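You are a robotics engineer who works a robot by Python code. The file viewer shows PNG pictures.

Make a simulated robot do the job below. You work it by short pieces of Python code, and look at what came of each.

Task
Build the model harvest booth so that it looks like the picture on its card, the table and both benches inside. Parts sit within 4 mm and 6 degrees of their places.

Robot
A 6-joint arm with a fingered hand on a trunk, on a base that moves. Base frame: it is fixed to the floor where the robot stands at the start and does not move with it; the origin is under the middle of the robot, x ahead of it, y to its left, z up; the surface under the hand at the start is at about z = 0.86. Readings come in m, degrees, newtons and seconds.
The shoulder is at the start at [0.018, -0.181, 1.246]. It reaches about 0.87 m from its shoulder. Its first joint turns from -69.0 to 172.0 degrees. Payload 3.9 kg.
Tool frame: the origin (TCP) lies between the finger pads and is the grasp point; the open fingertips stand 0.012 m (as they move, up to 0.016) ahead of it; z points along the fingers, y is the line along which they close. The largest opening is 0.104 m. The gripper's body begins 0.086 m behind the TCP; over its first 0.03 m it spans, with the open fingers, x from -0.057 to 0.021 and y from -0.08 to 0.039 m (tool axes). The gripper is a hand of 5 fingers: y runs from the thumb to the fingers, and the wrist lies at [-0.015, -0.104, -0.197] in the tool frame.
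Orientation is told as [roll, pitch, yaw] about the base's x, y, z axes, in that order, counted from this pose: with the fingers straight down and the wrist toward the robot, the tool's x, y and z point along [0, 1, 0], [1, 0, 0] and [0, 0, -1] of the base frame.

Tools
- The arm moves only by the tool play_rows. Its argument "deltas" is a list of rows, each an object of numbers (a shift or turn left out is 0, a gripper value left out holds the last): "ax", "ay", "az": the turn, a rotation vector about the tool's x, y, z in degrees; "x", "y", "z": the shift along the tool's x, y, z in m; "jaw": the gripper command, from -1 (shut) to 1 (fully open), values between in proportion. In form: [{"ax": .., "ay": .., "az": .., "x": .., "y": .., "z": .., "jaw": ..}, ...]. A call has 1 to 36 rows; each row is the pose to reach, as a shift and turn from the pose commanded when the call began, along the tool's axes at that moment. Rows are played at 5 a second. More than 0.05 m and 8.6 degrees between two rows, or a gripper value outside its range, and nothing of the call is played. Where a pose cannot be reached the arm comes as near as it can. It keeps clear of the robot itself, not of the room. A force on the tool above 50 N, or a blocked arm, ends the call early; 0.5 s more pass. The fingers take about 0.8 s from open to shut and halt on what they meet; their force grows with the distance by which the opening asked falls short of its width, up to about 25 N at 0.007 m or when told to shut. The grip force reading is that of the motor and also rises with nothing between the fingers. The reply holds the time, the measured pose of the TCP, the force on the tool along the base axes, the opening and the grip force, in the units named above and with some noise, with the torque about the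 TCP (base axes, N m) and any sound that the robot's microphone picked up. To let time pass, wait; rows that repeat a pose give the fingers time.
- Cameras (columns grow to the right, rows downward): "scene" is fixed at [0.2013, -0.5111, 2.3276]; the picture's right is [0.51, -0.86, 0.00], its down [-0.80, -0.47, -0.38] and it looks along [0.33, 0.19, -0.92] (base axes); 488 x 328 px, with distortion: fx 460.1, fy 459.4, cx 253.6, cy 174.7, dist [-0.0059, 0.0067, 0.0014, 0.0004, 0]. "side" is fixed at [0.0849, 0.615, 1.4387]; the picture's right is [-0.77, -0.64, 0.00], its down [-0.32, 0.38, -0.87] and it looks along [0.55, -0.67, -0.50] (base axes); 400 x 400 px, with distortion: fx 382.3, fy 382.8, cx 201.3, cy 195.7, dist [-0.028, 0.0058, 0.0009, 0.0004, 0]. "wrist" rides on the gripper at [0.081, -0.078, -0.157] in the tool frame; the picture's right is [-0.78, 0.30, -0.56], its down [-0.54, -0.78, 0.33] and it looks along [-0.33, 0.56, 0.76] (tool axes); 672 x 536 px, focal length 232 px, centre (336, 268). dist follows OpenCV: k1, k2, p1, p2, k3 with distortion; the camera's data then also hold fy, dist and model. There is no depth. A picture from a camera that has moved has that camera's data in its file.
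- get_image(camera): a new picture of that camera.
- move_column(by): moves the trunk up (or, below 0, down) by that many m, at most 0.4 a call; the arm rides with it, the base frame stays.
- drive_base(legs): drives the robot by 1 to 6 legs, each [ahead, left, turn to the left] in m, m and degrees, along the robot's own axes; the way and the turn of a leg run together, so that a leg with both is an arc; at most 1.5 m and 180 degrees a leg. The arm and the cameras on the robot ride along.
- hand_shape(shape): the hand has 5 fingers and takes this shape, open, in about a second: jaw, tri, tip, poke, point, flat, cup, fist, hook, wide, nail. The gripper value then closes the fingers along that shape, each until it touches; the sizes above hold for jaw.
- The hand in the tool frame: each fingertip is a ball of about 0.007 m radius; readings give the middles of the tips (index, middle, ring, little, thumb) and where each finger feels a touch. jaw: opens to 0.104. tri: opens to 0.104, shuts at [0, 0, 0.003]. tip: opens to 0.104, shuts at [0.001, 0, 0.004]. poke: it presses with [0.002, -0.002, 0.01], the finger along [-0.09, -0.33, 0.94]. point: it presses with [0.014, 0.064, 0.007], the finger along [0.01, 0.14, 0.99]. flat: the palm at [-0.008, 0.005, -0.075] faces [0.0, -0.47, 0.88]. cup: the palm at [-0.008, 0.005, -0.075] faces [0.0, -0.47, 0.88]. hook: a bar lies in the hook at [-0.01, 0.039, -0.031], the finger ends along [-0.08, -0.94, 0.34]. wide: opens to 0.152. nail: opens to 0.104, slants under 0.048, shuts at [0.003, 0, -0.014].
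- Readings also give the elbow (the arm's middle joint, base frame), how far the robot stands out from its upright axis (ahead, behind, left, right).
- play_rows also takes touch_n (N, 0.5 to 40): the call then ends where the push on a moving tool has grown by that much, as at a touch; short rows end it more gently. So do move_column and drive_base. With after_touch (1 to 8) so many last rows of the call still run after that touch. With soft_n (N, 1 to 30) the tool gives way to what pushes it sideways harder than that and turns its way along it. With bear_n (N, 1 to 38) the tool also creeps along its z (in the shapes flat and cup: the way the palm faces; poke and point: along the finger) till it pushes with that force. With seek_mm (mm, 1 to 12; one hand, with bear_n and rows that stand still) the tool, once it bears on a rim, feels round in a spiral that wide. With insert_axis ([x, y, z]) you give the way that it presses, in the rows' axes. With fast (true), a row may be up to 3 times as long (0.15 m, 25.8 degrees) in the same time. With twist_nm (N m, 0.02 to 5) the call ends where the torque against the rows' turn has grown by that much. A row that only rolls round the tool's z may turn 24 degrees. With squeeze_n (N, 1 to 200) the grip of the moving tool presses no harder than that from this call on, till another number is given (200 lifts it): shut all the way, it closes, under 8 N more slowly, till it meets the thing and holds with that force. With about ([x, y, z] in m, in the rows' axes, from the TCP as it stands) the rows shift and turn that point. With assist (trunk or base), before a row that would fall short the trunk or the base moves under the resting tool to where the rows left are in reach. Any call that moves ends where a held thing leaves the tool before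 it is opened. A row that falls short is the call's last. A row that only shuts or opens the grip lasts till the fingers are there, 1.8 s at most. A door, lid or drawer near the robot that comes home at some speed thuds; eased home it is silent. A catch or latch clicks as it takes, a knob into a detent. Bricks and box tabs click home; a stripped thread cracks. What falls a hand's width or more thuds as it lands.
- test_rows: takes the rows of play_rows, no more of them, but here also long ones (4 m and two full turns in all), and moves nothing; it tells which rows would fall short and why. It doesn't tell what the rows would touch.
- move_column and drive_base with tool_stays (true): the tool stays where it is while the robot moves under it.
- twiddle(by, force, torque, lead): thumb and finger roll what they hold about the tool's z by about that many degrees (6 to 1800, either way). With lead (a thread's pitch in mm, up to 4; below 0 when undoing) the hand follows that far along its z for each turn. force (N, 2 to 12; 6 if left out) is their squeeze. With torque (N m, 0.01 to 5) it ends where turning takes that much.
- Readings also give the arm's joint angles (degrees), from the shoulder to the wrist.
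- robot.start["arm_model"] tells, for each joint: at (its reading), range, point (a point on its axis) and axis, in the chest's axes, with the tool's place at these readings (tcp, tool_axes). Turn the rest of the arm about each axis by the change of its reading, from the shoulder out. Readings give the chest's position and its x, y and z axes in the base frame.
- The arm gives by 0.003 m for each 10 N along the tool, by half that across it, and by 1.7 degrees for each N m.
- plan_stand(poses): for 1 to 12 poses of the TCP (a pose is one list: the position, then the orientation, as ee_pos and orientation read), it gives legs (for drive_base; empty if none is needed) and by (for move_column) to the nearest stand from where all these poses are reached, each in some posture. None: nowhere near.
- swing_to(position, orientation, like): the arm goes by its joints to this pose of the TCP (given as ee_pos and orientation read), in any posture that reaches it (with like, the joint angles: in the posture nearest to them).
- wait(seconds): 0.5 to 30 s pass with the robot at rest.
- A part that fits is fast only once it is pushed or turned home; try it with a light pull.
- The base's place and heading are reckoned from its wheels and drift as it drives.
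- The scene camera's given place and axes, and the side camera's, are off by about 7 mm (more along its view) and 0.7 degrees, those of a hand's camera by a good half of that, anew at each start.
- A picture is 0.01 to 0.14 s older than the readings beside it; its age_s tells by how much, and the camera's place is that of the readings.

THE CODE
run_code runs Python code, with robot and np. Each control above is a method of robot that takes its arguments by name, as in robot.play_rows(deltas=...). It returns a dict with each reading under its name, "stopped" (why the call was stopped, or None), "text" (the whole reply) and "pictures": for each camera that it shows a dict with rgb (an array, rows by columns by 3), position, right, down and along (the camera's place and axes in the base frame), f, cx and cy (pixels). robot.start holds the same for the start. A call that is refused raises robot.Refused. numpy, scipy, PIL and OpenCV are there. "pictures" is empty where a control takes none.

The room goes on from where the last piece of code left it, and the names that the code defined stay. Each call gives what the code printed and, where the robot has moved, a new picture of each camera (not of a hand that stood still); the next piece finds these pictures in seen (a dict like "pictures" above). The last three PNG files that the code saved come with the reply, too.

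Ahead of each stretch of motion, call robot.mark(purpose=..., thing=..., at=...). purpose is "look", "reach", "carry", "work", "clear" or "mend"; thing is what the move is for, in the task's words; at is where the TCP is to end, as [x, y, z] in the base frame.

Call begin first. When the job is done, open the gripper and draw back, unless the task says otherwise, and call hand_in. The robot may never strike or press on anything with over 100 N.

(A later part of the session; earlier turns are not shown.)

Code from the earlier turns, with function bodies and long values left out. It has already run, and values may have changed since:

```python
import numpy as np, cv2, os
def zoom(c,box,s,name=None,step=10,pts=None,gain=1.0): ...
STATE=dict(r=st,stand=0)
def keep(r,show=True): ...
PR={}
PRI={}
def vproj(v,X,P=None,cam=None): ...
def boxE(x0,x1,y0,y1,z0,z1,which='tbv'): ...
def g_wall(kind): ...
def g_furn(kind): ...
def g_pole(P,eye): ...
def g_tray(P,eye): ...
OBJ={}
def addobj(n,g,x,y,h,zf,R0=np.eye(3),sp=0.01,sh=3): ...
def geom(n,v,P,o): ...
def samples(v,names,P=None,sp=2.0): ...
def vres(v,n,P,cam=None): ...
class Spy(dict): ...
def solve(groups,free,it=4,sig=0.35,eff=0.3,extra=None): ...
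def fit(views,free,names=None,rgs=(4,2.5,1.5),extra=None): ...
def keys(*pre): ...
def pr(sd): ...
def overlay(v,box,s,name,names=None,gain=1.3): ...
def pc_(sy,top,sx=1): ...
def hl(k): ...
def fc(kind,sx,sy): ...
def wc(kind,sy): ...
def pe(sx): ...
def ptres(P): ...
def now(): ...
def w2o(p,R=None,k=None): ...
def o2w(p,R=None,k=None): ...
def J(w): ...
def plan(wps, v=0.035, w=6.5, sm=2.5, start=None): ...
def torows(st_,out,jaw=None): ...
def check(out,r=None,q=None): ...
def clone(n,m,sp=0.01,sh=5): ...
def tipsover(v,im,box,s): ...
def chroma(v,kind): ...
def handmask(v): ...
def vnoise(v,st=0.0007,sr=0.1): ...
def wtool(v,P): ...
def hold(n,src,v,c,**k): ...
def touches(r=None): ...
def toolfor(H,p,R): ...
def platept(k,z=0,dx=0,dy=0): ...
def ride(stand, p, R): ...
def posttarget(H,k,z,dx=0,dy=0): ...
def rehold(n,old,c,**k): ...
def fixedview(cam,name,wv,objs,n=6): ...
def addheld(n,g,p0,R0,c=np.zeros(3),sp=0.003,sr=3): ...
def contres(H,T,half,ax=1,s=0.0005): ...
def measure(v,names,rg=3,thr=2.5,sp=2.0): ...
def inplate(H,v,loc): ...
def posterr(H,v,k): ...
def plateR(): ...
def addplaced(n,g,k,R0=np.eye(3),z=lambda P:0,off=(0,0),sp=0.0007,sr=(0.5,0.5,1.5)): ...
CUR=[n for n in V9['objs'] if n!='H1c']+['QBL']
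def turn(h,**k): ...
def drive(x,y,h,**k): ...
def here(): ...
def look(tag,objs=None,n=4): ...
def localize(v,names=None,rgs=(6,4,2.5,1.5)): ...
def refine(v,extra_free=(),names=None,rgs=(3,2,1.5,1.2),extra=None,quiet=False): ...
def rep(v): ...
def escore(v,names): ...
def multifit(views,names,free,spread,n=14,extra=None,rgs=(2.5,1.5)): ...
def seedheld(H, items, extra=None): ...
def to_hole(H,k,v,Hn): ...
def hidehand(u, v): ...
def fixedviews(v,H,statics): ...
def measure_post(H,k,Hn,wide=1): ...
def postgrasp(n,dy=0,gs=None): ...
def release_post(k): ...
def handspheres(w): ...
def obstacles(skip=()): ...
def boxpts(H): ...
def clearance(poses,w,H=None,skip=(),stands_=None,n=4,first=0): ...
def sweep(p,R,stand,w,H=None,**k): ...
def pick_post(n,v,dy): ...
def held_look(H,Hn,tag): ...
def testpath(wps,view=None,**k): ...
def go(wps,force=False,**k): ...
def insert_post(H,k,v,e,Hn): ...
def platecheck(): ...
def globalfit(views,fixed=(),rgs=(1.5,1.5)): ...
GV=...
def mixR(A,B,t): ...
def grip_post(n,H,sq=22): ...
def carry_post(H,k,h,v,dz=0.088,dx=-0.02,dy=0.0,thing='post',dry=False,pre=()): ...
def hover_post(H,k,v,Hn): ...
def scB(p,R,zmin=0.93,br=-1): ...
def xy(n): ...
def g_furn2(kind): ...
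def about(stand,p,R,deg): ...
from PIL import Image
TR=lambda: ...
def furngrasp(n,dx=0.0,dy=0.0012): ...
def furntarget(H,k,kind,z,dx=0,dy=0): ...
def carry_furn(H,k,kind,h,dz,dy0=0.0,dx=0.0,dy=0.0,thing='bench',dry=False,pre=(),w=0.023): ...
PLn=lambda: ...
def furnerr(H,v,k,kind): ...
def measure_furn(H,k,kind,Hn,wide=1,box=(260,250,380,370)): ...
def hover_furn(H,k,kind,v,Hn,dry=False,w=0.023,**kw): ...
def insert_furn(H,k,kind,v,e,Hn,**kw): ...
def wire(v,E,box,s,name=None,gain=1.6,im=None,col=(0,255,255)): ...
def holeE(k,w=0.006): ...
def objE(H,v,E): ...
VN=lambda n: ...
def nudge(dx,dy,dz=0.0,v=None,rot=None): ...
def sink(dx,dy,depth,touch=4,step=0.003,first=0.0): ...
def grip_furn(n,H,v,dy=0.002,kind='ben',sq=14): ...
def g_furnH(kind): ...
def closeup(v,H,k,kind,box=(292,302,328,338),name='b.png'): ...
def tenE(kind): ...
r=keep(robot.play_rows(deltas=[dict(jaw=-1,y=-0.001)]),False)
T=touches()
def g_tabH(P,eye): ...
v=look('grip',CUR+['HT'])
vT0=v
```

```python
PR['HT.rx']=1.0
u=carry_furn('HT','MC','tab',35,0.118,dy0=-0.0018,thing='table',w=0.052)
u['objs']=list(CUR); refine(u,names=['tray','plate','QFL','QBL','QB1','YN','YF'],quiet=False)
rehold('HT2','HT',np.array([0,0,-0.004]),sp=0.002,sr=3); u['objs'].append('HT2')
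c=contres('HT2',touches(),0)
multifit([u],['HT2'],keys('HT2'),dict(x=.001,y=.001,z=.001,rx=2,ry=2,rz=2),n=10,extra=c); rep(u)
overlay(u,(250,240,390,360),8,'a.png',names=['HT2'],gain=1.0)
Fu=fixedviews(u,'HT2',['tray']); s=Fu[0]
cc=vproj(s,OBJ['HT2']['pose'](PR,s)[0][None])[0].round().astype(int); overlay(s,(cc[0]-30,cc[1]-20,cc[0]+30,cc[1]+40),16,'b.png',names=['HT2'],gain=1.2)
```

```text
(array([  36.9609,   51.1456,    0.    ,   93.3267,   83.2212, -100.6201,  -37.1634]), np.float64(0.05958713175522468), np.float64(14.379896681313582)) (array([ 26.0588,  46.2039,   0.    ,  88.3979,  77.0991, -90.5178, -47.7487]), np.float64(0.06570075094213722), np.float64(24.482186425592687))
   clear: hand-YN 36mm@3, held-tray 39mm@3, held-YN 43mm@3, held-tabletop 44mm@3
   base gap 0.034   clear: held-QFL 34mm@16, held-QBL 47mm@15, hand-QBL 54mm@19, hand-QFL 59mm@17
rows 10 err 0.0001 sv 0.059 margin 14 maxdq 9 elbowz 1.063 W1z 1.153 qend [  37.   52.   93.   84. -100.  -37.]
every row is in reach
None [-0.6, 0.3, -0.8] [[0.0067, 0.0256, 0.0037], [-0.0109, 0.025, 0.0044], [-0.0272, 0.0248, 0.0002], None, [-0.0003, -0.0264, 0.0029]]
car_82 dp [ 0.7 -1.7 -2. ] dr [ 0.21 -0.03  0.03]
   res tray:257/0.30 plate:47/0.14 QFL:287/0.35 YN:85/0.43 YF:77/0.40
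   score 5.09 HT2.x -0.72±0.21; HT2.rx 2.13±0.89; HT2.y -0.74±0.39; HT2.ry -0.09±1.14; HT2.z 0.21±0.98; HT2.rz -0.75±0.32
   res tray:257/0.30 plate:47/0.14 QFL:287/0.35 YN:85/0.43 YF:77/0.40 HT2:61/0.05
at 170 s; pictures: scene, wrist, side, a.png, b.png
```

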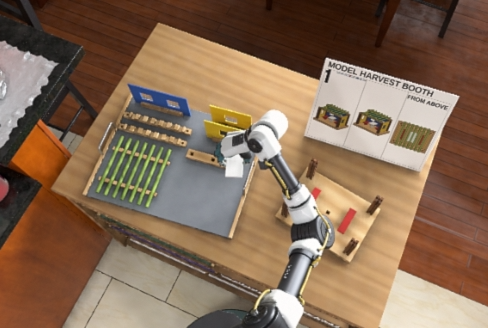

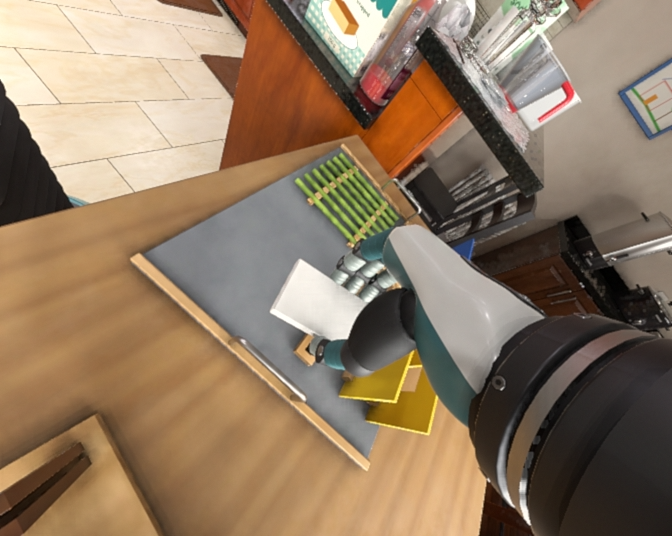

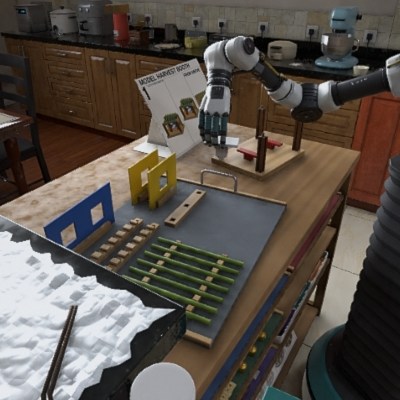

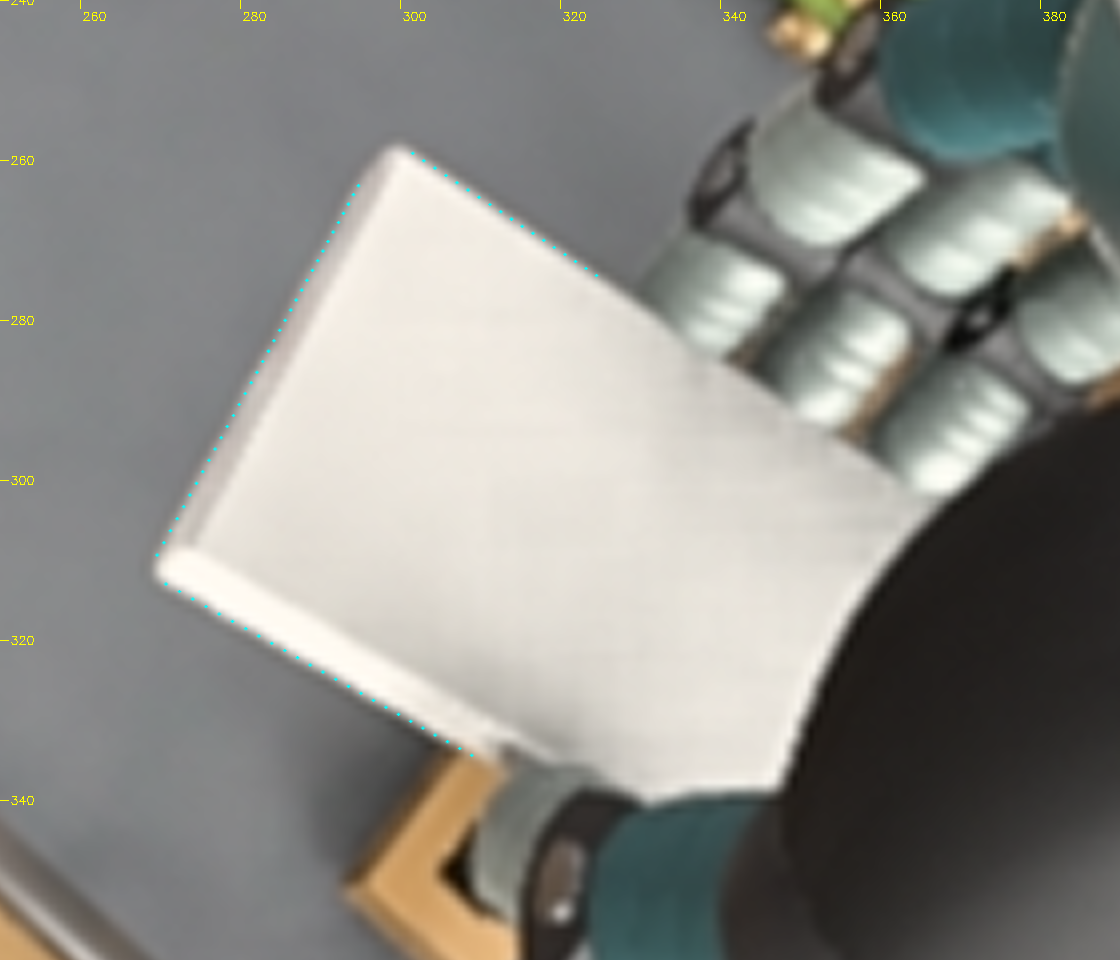

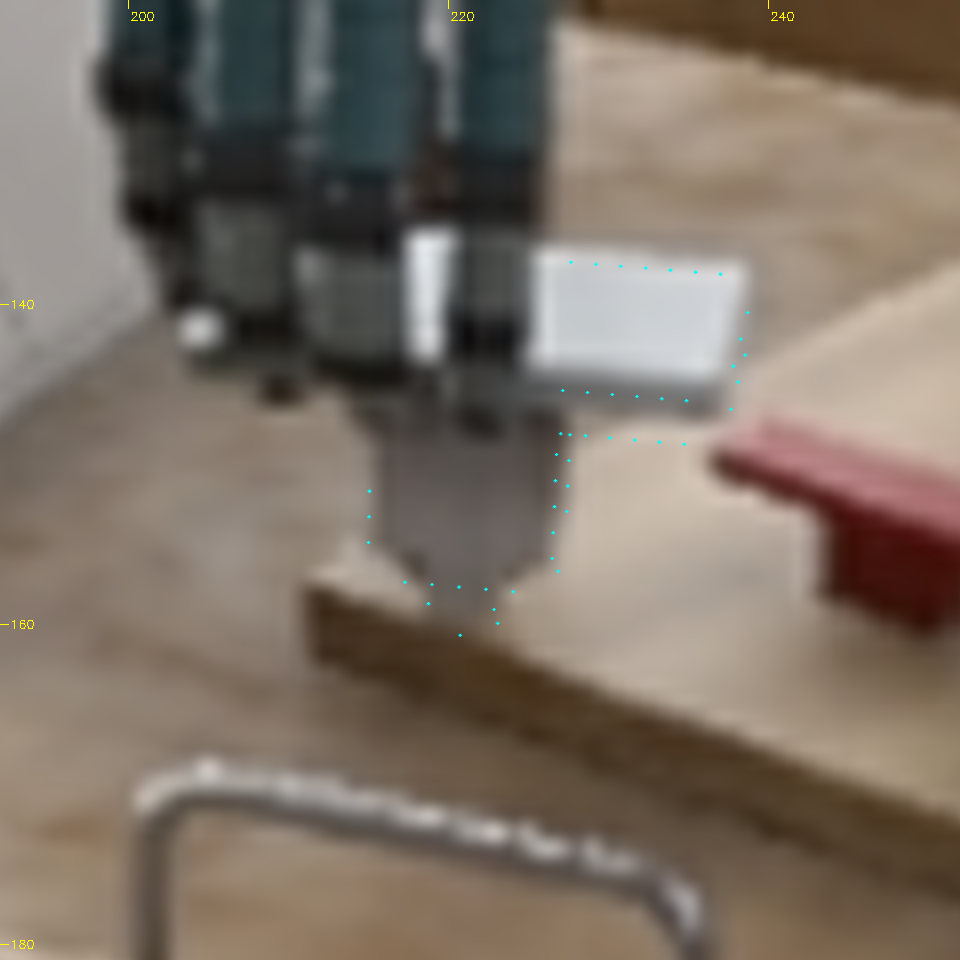

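```python
turn(35)
v=look('pl',CUR+['HT2']); localize(v,PLn())
c=contres('HT2',touches(),0)
fit([v],keys('HT2'),names=['HT2'],rgs=(2,1.5,1.2),extra=c); pr({k:0 for k in keys('HT2')}); rep(v)
F=fixedviews(v,'HT2',['plate','QBL','QBR','QFL','QFR']); s=F[0]
cc=vproj(s,OBJ['HT2']['pose'](PR,s)[0][None])[0].round().astype(int); overlay(s,(cc[0]-30,cc[1]-20,cc[0]+30,cc[1]+40),16,'b.png',gain=1.2)
s=F[1]; cc=vproj(s,OBJ['HT2']['pose'](PR,s)[0][None])[0].round().astype(int); overlay(s,(cc[0]-30,cc[1]-30,cc[0]+30,cc[1]+30),16,'c.png',gain=1.0)
overlay(v,(200,200,480,480),4,'a.png',gain=1.0)
```

```text
stopped: None | clock=172.1 ee_pos=[0.7166, -0.5053, 1.0453] orient=[2.2, -1.3, 88.3] ft_for=[0.4, -0.6, -0.5] torque=[0.02, -0.02, -0.02] grippe=0.0455 grasp_=14.2 joint=[36.7, 52.2, 0.0, 94.3, 84.2, -100.2, -36.2] robot=[0.0878, -0.4448, 34.6]
    touch: [[0.0059, 0.0262, 0.0043], [-0.0107, 0.0249, 0.0045], [-0.0269, 0.025, 0.0001], -, [-0.0008, -0.0262, 0.0029]]
st15.x -2.44±1.07; st15.y 12.73±1.01; st15.h 1.24±0.10; v_pl_85.z -0.15±0.11
   res plate:178/0.15 tray:281/0.62 QBR:245/0.47 QFL:199/0.10 QFR:85/0.41 QB1:25/0.35 QB2:137/0.35
HT2.x -0.78±0.00; HT2.rx 2.80±0.00; HT2.y -0.48±0.00; HT2.ry -0.19±0.00; HT2.z 0.12±0.00; HT2.rz -1.01±0.00
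   res plate:178/0.15 tray:281/0.62 QBR:245/0.47 QFL:199/0.10 QFR:85/0.41 QB1:25/0.35 QB2:137/0.35 HT2:59/0.12
at 172 s; pictures: scene, wrist, side, b.png, c.png, a.png
```

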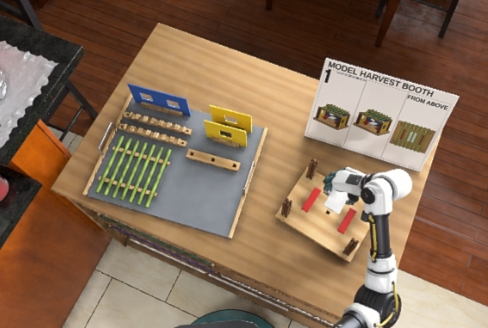

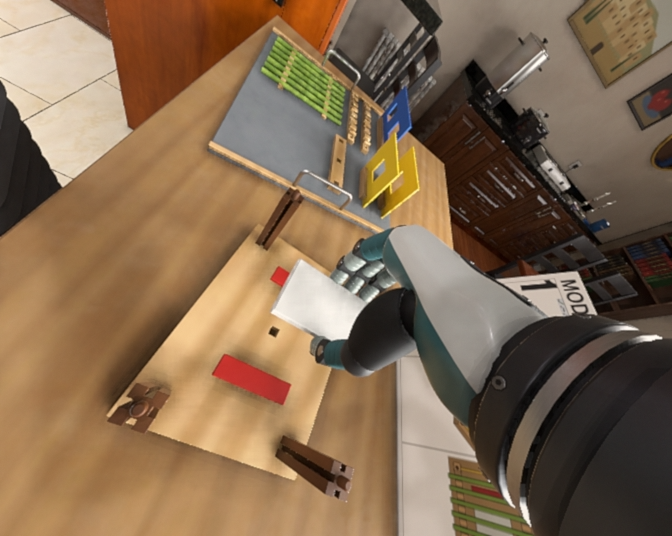

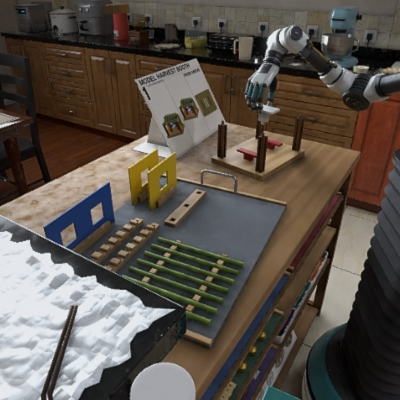

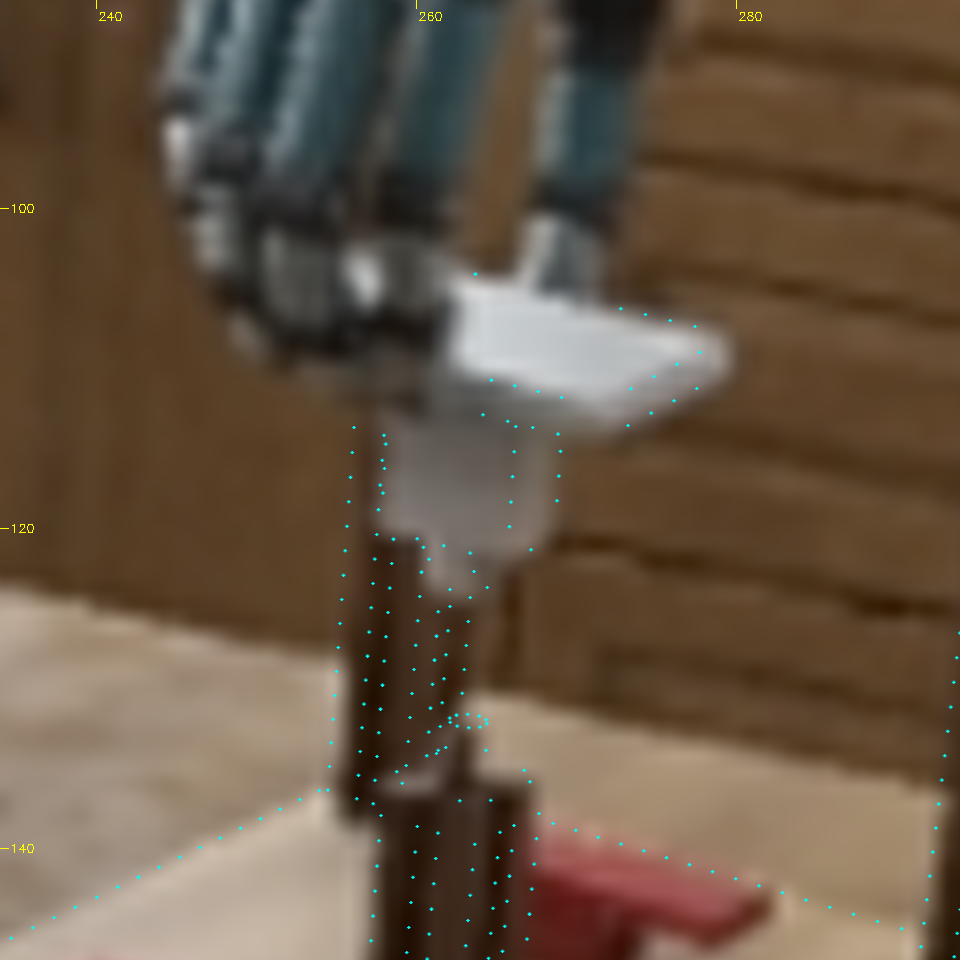

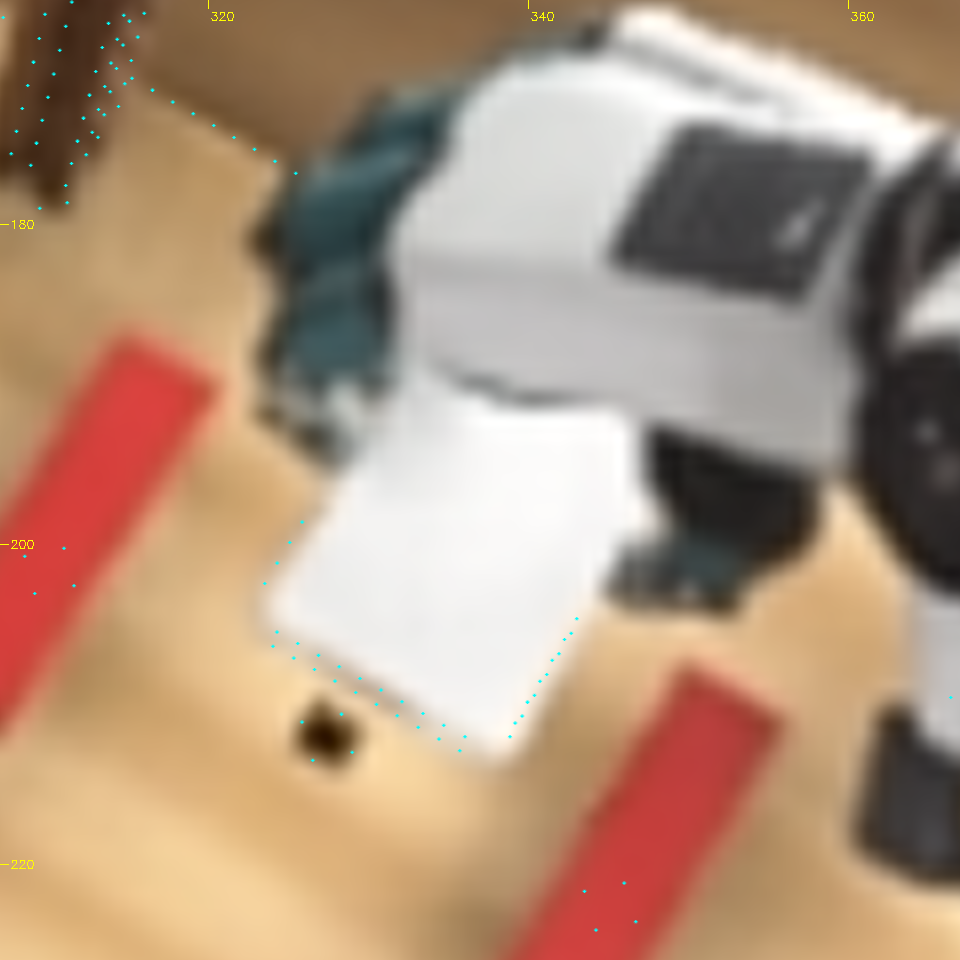

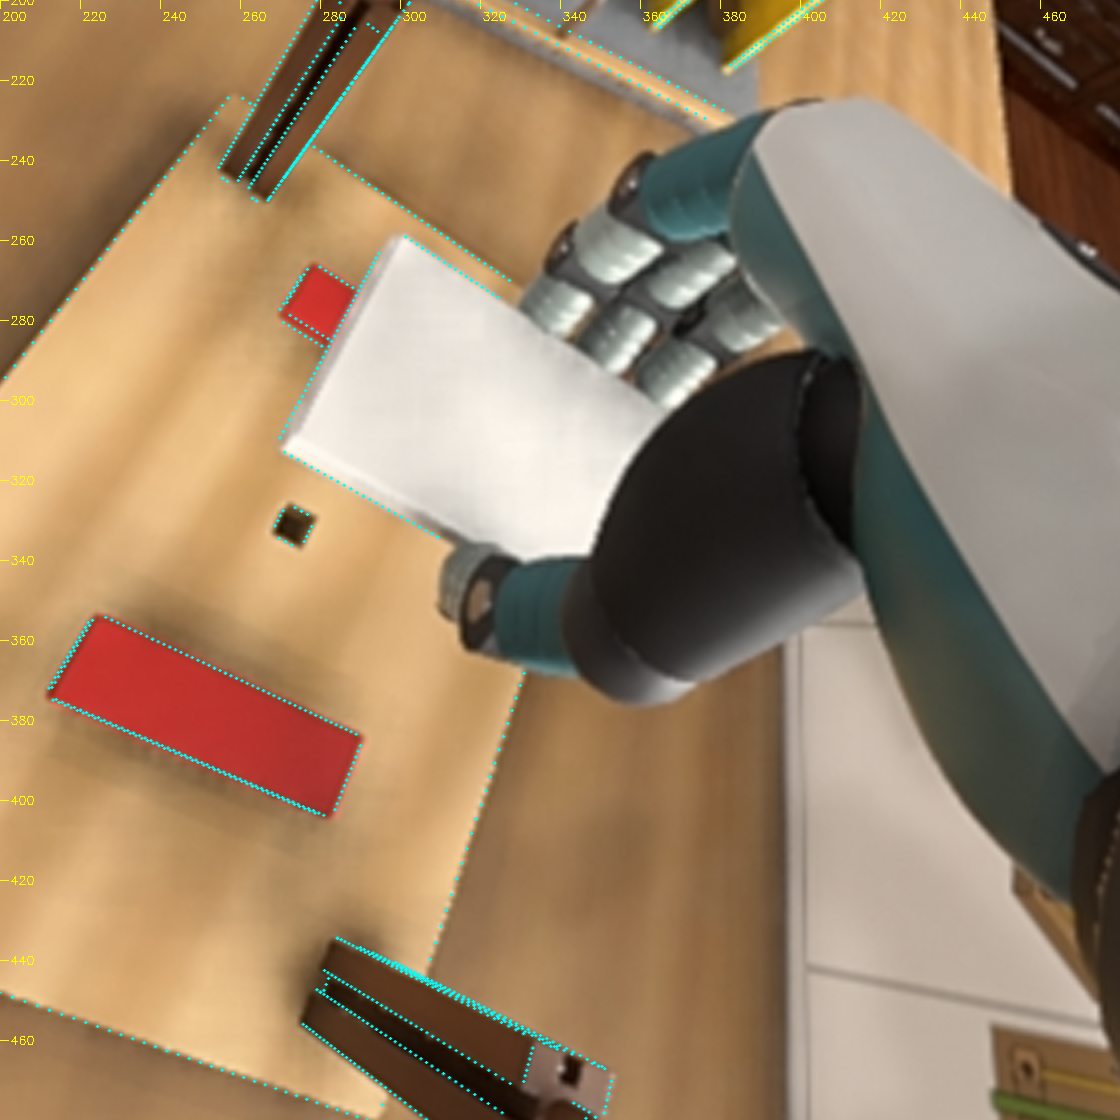

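```python
def tipinfo(H,kind='tab'):
    a,B=OBJ[H]['loc'](PR); t=a+B@[0,0,-PR[kind+'.H']-0.011]; print('   top',(a*1e3).round(2),'tip',(t*1e3).round(2))
tipinfo('HT2')
for nm,s in (('carry',Fu[0]),('plate',F[0])):
    for trial in range(1):
        rehold('HX','HT2',np.array([0,0,-0.02]),sp=0.005,sr=4); s2=dict(s); s2['objs']=['HX']; s2['M']={}; s2['wt']=1
        PRI['HX.rz']=(0,0.5)
        multifit([s2],['HX'],keys('HX'),dict(x=.002,y=.002,z=.002,rx=2,ry=2,rz=.2),n=14); rep(s2)
        cc=vproj(s2,OBJ['HX']['pose'](PR,s2)[0][None])[0].round().astype(int); overlay(s2,(cc[0]-20,cc[1]-10,cc[0]+20,cc[1]+25),24,nm+'.png',gain=1.0)
# wrist with all top edges
rehold('HX','HT2',np.array([0,0,-0.004]),sp=0.002,sr=4); OBJ['HX']['g']=OBJ['TB']['g']
for w_ in (u,v):
    w2=dict(w_); w2['objs']=['HX']; w2['M']={}
    for k in keys('HX'): PR[k]=0
    sd=fit([w2],keys('HX'),names=['HX'],rgs=(1.0,1.0,1.0),extra=contres('HX',touches(),0)); pr(sd); rep(w2); tipinfo('HX')
```

```text
top [0.62 0.03 1.01] tip [-1.72 -3.6  57.85]
   score 4.75 HX.x 0.35±0.88; HX.rx -1.87±1.07; HX.y -0.28±4.46; HX.ry 1.63±1.37; HX.z -1.62±1.89; HX.rz -0.04±0.50
   res HX:34/0.26
   score 4.27 HX.x -0.05±2.45; HX.rx -1.23±1.44; HX.y 0.68±4.09; HX.ry -0.14±1.21; HX.z 0.26±1.57; HX.rz -0.03±0.50
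   res HX:26/0.11
HX.x 0.07±0.17; HX.rx 2.09±0.39; HX.y -0.36±0.30; HX.ry 2.99±0.74; HX.z -0.19±0.77; HX.rz -0.36±0.28
   res HX:116/0.24
   top [ 0.48 -0.18  0.83] tip [ 1.08 -5.88 57.55]
HX.x 0.38±0.28; HX.rx -2.12±0.84; HX.y 0.25±0.38; HX.ry -2.47±1.54; HX.z 0.71±0.88; HX.rz 0.90±0.50
   res HX:98/0.29
   top [1.17 0.14 1.72] tip [-3.58 -1.45 58.51]
at 172 s; pictures: carry.png, plate.png
```

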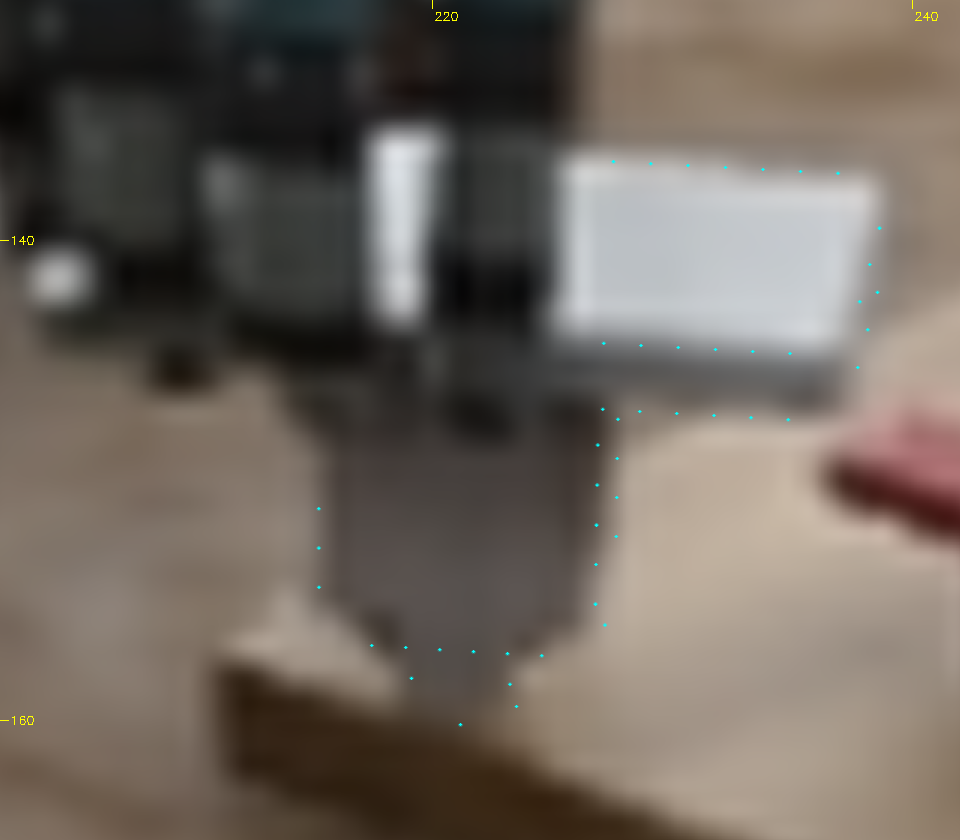

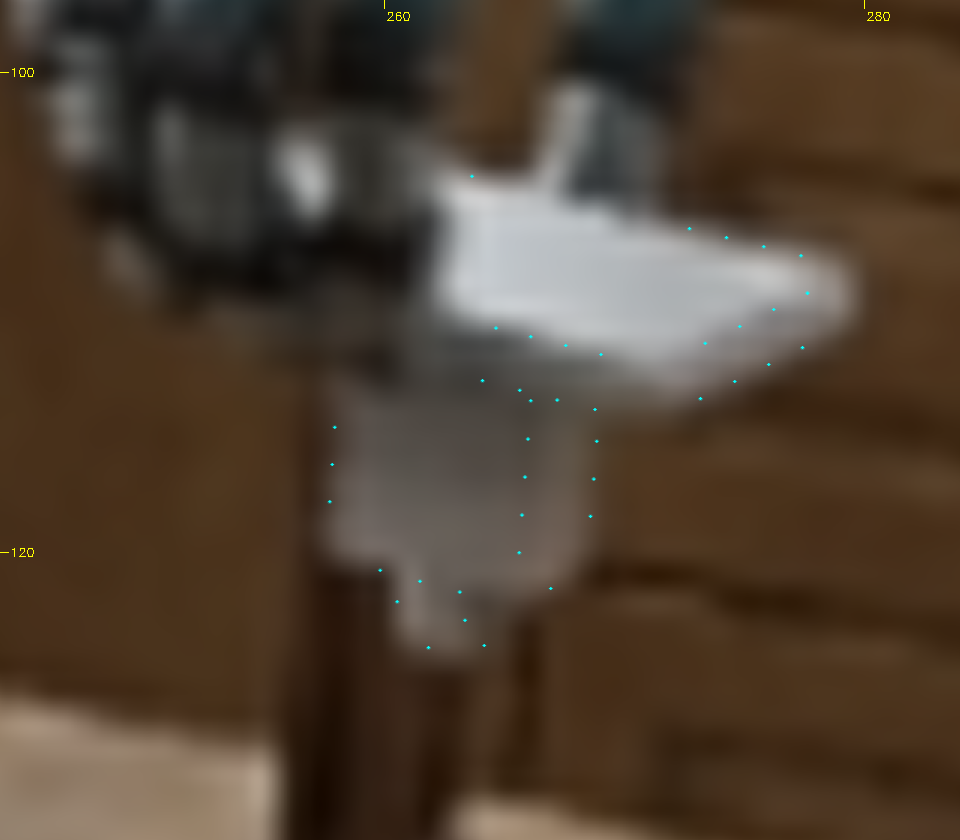

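```python
for nm in ('hov_78','low_79'):
    w2=dict(VN(nm)); hold('HX','TB',w2,np.array([0,0,-0.004]),sp=0.002,sr=4); OBJ['HX']['g']=g_tabH; w2['objs']=['HX']; w2['M']={}
    PRI['HX.y']=(0,0.0003); PRI['HX.z']=(0,0.0005); tipinfo('HX')
    sd=fit([w2],keys('HX'),names=['HX'],rgs=(2,1.2,1.2)); pr(sd); rep(w2); tipinfo('HX')
print('held')
for w_ in (vT0,u,v):
    w2=dict(w_); rehold('HX','HT2',np.array([0,0,-0.004]),sp=0.002,sr=4); w2['objs']=['HX']; w2['M']={}
    PR['HX.z']=-0.0011; PRI['HX.z']=(-0.0011,0.0005)
    sd=fit([w2],keys('HX'),names=['HX'],rgs=(2,1.2,1.2),extra=contres('HX',touches(w_['read']),0)); pr(sd); rep(w2); tipinfo('HX')
```

```text
top [-1.29 -1.74 28.17] tip [-3.44 -1.79 85.14]
HX.x -0.48±0.14; HX.rx 0.98±0.74; HX.y 0.07±0.17; HX.ry 0.28±0.80; HX.z -0.08±0.43; HX.rz -0.21±0.33
   res HX:87/0.07
   top [-1.79 -1.61 28.1 ] tip [-3.67 -2.62 85.07]
   top [ 0.12 -1.59 -2.32] tip [-1.82 -1.36 54.66]
HX.x 1.00±0.13; HX.rx 2.30±0.55; HX.y 0.11±0.18; HX.ry -0.51±0.62; HX.z -0.02±0.41; HX.rz 0.48±0.29
   res HX:91/0.09
   top [ 1.15 -1.32 -2.33] tip [-1.29 -3.4  54.59]
held
HX.x 0.91±0.13; HX.rx 0.35±0.68; HX.y 0.21±0.27; HX.ry -0.16±1.02; HX.z -0.90±0.45; HX.rz 1.09±0.30
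   res HX:61/0.07
   top [1.54 0.27 0.11] tip [-0.88 -3.75 56.92]
HX.x 0.24±0.14; HX.rx 0.04±0.71; HX.y -0.59±0.27; HX.ry -0.38±1.05; HX.z -0.94±0.46; HX.rz 0.32±0.30
   res HX:61/0.06
   top [ 0.89 -0.56  0.07] tip [-1.81 -4.24 56.9 ]
HX.x 0.18±0.14; HX.rx 0.69±0.73; HX.y -0.33±0.28; HX.ry -0.30±1.15; HX.z -0.94±0.45; HX.rz 0.02±0.36
   res HX:59/0.14
   top [ 0.82 -0.25  0.07] tip [-1.81 -4.57 56.86]
at 172 s; pictures: none, as the robot has not moved
```

```python
a0,B0=OBJ['HT2']['loc'](PR); top=np.array([0.0,-0.0005,0.0002]); tip=np.array([-0.0019,-0.0024,0.0571])
z=(top-tip)/np.linalg.norm(top-tip); x=B0[:,0]-z*(B0[:,0]@z); x/=np.linalg.norm(x); B=np.c_[x,np.cross(z,x),z]
addheld('HT3',g_tabH,top,B,np.array([0,0,-0.004])); tipinfo('HT3')
tp,tR=furntarget('HT3','MC','tab',0.011+0.005)
wps=[(tp+[0,0,0.03],tR),(tp,tR,0.012)]
st_,out=plan(wps+[furntarget('HT3','MC','tab',0.0)],start=w2o(*wtool(v,PR))); a=clearance(out,0.052,'HT3',skip=('plate',),n=6)
go(wps,v=0.032,w=4,view=v)
def meas_tab(show=True):
    v=look('ov',CUR+['HT3']); refine(v,names=['plate']+[n for n in CUR if n[0]=='Q'],quiet=False); e=furnerr('HT3',v,'MC','tab')
    w2=dict(v); rehold('HX','HT2',np.array([0,0,-0.004]),sp=0.002,sr=4); w2['objs']=['HX']; w2['M']={}
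    PR['HX.z']=-0.0011; PRI['HX.z']=(-0.0011,0.0005)
    sd=fit([w2],keys('HX'),names=['HX'],rgs=(2,1.2,1.2),extra=contres('HX',touches(),0)); pr(sd); tipinfo('HX')
    s=fixedviews(v,'HT3',['plate'])[0]; cc=vproj(s,platept('MC',0.015)[None])[0].round().astype(int); bx=(cc[0]-16,cc[1]-16,cc[0]+16,cc[1]+16)
    ten,ped=tenE('tab'); a1=wire(s,holeE('MC'),bx,18); a1=wire(s,objE('HT3',s,ten),bx,18,im=a1,col=(255,255,0)); a1=wire(s,objE('HT3',s,ped),bx,18,im=a1,col=(0,255,0))
    Image.fromarray(np.hstack([a1,zoom(s,bx,18,gain=1.6)])).save('b.png'); return v,e
v,e=meas_tab()
```

```text
top [ 0.  -0.5  0.2] tip [-1.9  -2.4  57.15]
   clear: held-tabletop 5mm@7, hand-QB2 16mm@7, hand-QB1 17mm@7, held-QB2 30mm@7, held-QB1 31mm@7, hand-QBR 47mm@7
rows 8 err 0.0000 sv 0.059 margin 15 maxdq 3 elbowz 1.055 W1z 1.164 qend [ 26.  48.  90.  79. -90. -45.]
  t 174.1 stop:  F [-0.7, -0.2, -0.6] w 0.0456 gf 13.8 miss [1.4 1.3 0. ] [ 0.2  -0.38 -0.19] []
ov_88 dp [-0.9 -0.4 -0.5] dr [-0.25  0.25  0.05]
   res plate:153/0.27 QBL:33/0.29 QBR:295/0.82 QFL:231/0.43 QFR:193/0.46 QB1:52/0.37 QB2:189/0.59
tip err mm [0.64 0.83 4.56] top err [ 0.51  0.86 15.56] rot [-0.04 -0.13 -0.13]
HX.x 0.18±0.14; HX.rx -1.71±0.82; HX.y 0.16±0.27; HX.ry -0.74±1.16; HX.z -0.87±0.46; HX.rz 0.15±0.33
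   top [0.85 0.07 0.13] tip [-2.22 -1.87 57.02]
at 174 s; pictures: scene, wrist, side, b.png
```

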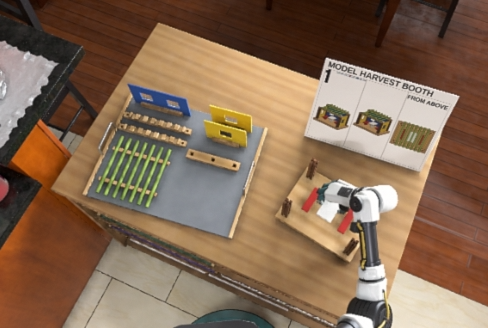

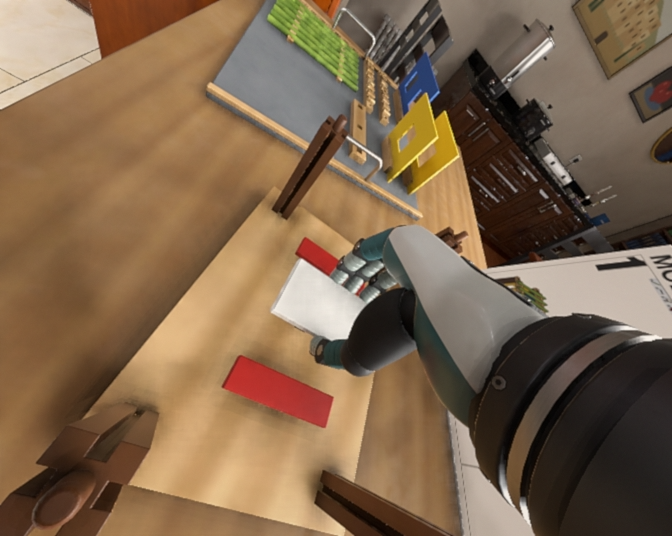

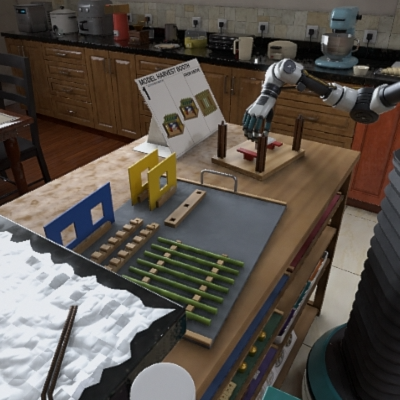

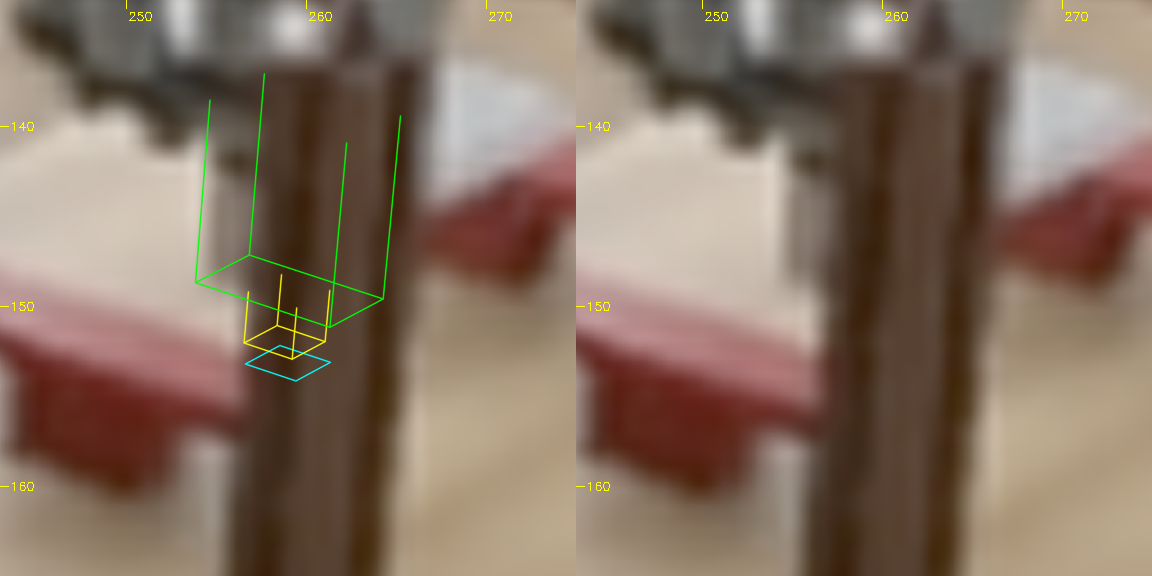

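```python
p0,R0=now(); d=plateR()@np.array([-0.0005,-0.0012,0])
r=go([(p0+d+[0,0,-0.0026],R0,0.0015),(p0+d+[0,0,-0.0046-0.011-0.006],R0,0.003)],sm=0.8,touch_n=3.5)
print(r['torque']); v,e=meas_tab()
```

```text
rows 9 err 0.0000 sv 0.064 margin 26 maxdq 1 elbowz 1.048 W1z 1.143 qend [ 24.  47.  89.  78. -87. -47.]
  t 176.3 stop: stopped in row 9: the force on the tool changed by as much as was aske F [0.8, 0.6, 2.3] w 0.046 gf 14.0 miss [-0.7  1.8  6.3] [ 0.04  0.01 -0.  ] []
[-0.02, 0.0, -0.01]
ov_91 dp [ 0.4 -1.2 -0.9] dr [-0.21  0.11 -0.05]
   res plate:116/0.11 QBL:81/0.43 QBR:262/0.26 QFL:251/0.37 QFR:147/0.41 QB1:68/0.19 QB2:181/0.42
tip err mm [  0.73   0.75 -11.1 ] top err [ 0.47  0.7  -0.1 ] rot [ 0.05 -0.26 -0.23]
HX.x 0.29±0.14; HX.rx -1.74±0.77; HX.y -0.24±0.28; HX.ry -0.43±1.12; HX.z -1.12±0.46; HX.rz 0.81±0.30
   top [ 0.94 -0.33 -0.12] tip [-1.79 -2.27 56.8 ]
at 176 s; pictures: scene, wrist, side, b.png
```

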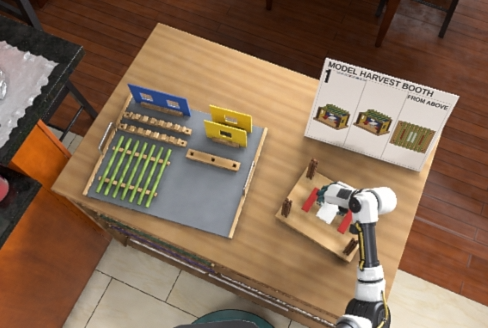

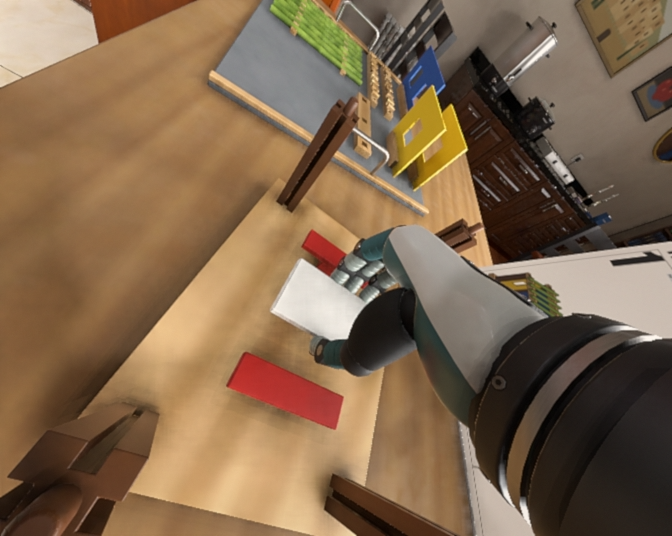

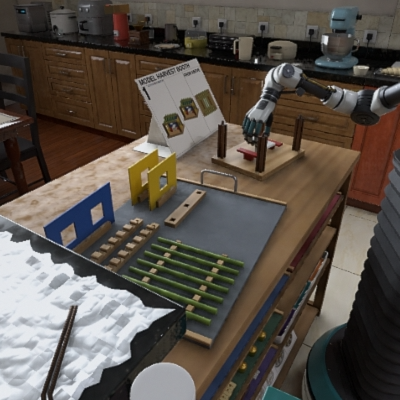

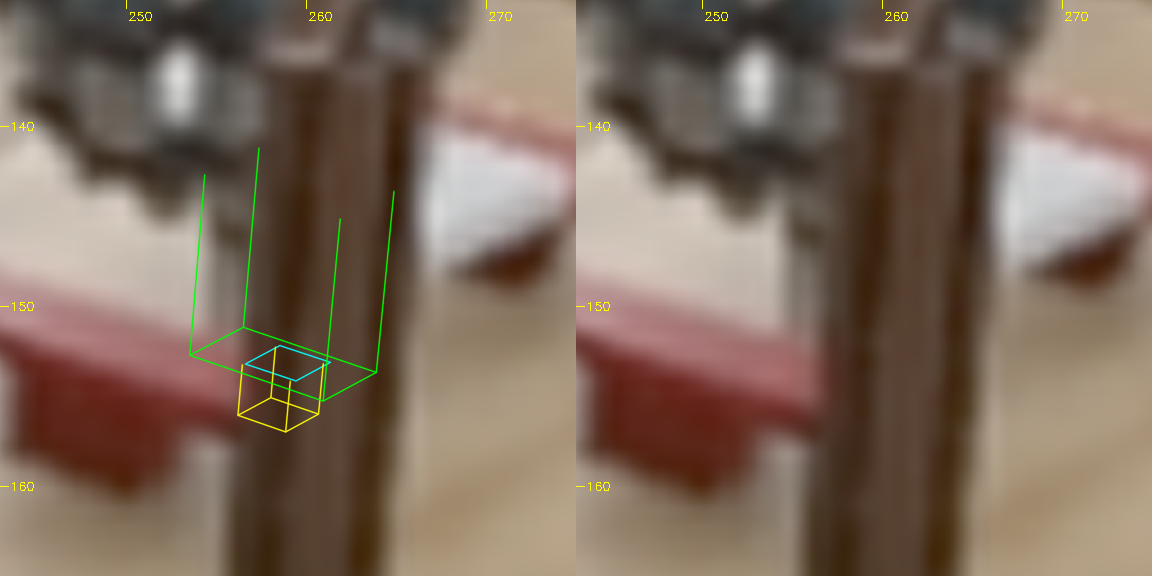

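```python
GV.append(v)
w=look('post',CUR,n=8)
zoom(w,(0,380,180,536),6,'a.png',gain=1.8,step=20)
zoom(VN('ov_75'),(140,170,280,340),6,'b.png',gain=1.8,step=20)
zoom(VN('ov_88'),(0,380,180,536),6,'c.png',gain=1.8,step=20)
print(STATE['r']['text'])
```

```text
clock: 176.3
ee_pos: [0.7169, -0.4974, 0.926]
orientation: [1.7, -2.2, 87.5]
ft_force: [0.8, 0.6, 2.3]
torque: [-0.02, 0.0, -0.01]
gripper_width: 0.046
grasp_force: 14.0
shape: jaw
fingertips: [[0.0064, 0.0299, 0.0045], [-0.0102, 0.0303, 0.0029], [-0.027, 0.0305, 0.0], [-0.0429, 0.0264, -0.0121], [0.0006, -0.03, 0.0033]]
touch: [[0.0059, 0.0257, 0.0042], [-0.0108, 0.0243, 0.0022], [-0.0264, 0.0253, 0.0002], -, [-0.0002, -0.0261, 0.0033]]
joint angles: [24.6, 47.1, 0.0, 90.7, 78.0, -88.0, -45.8]
elbow: [0.4428, -0.7207, 1.0504]
joints allow a turn about the tool's z of: [150.0, -30.0]
trunk travel left (down, up): [-0.35, 0.107]
robot x, y, heading: [0.0878, -0.4448, 34.6]
stands out: [0.556, 0.326, 0.296, 0.547]
chest position: [0.0781, -0.4604, 1.2466]
chest axes: [[0.8222, 0.5682, -0.0327], [-0.5684, 0.8227, 0.0037], [0.029, 0.0155, 0.9995]]
stopped in row 9: the force on the tool changed by as much as was asked; the commanded pose now lies on the row's line, as far along as the tool got
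at 176 s; pictures: a.png, b.png, c.png
```

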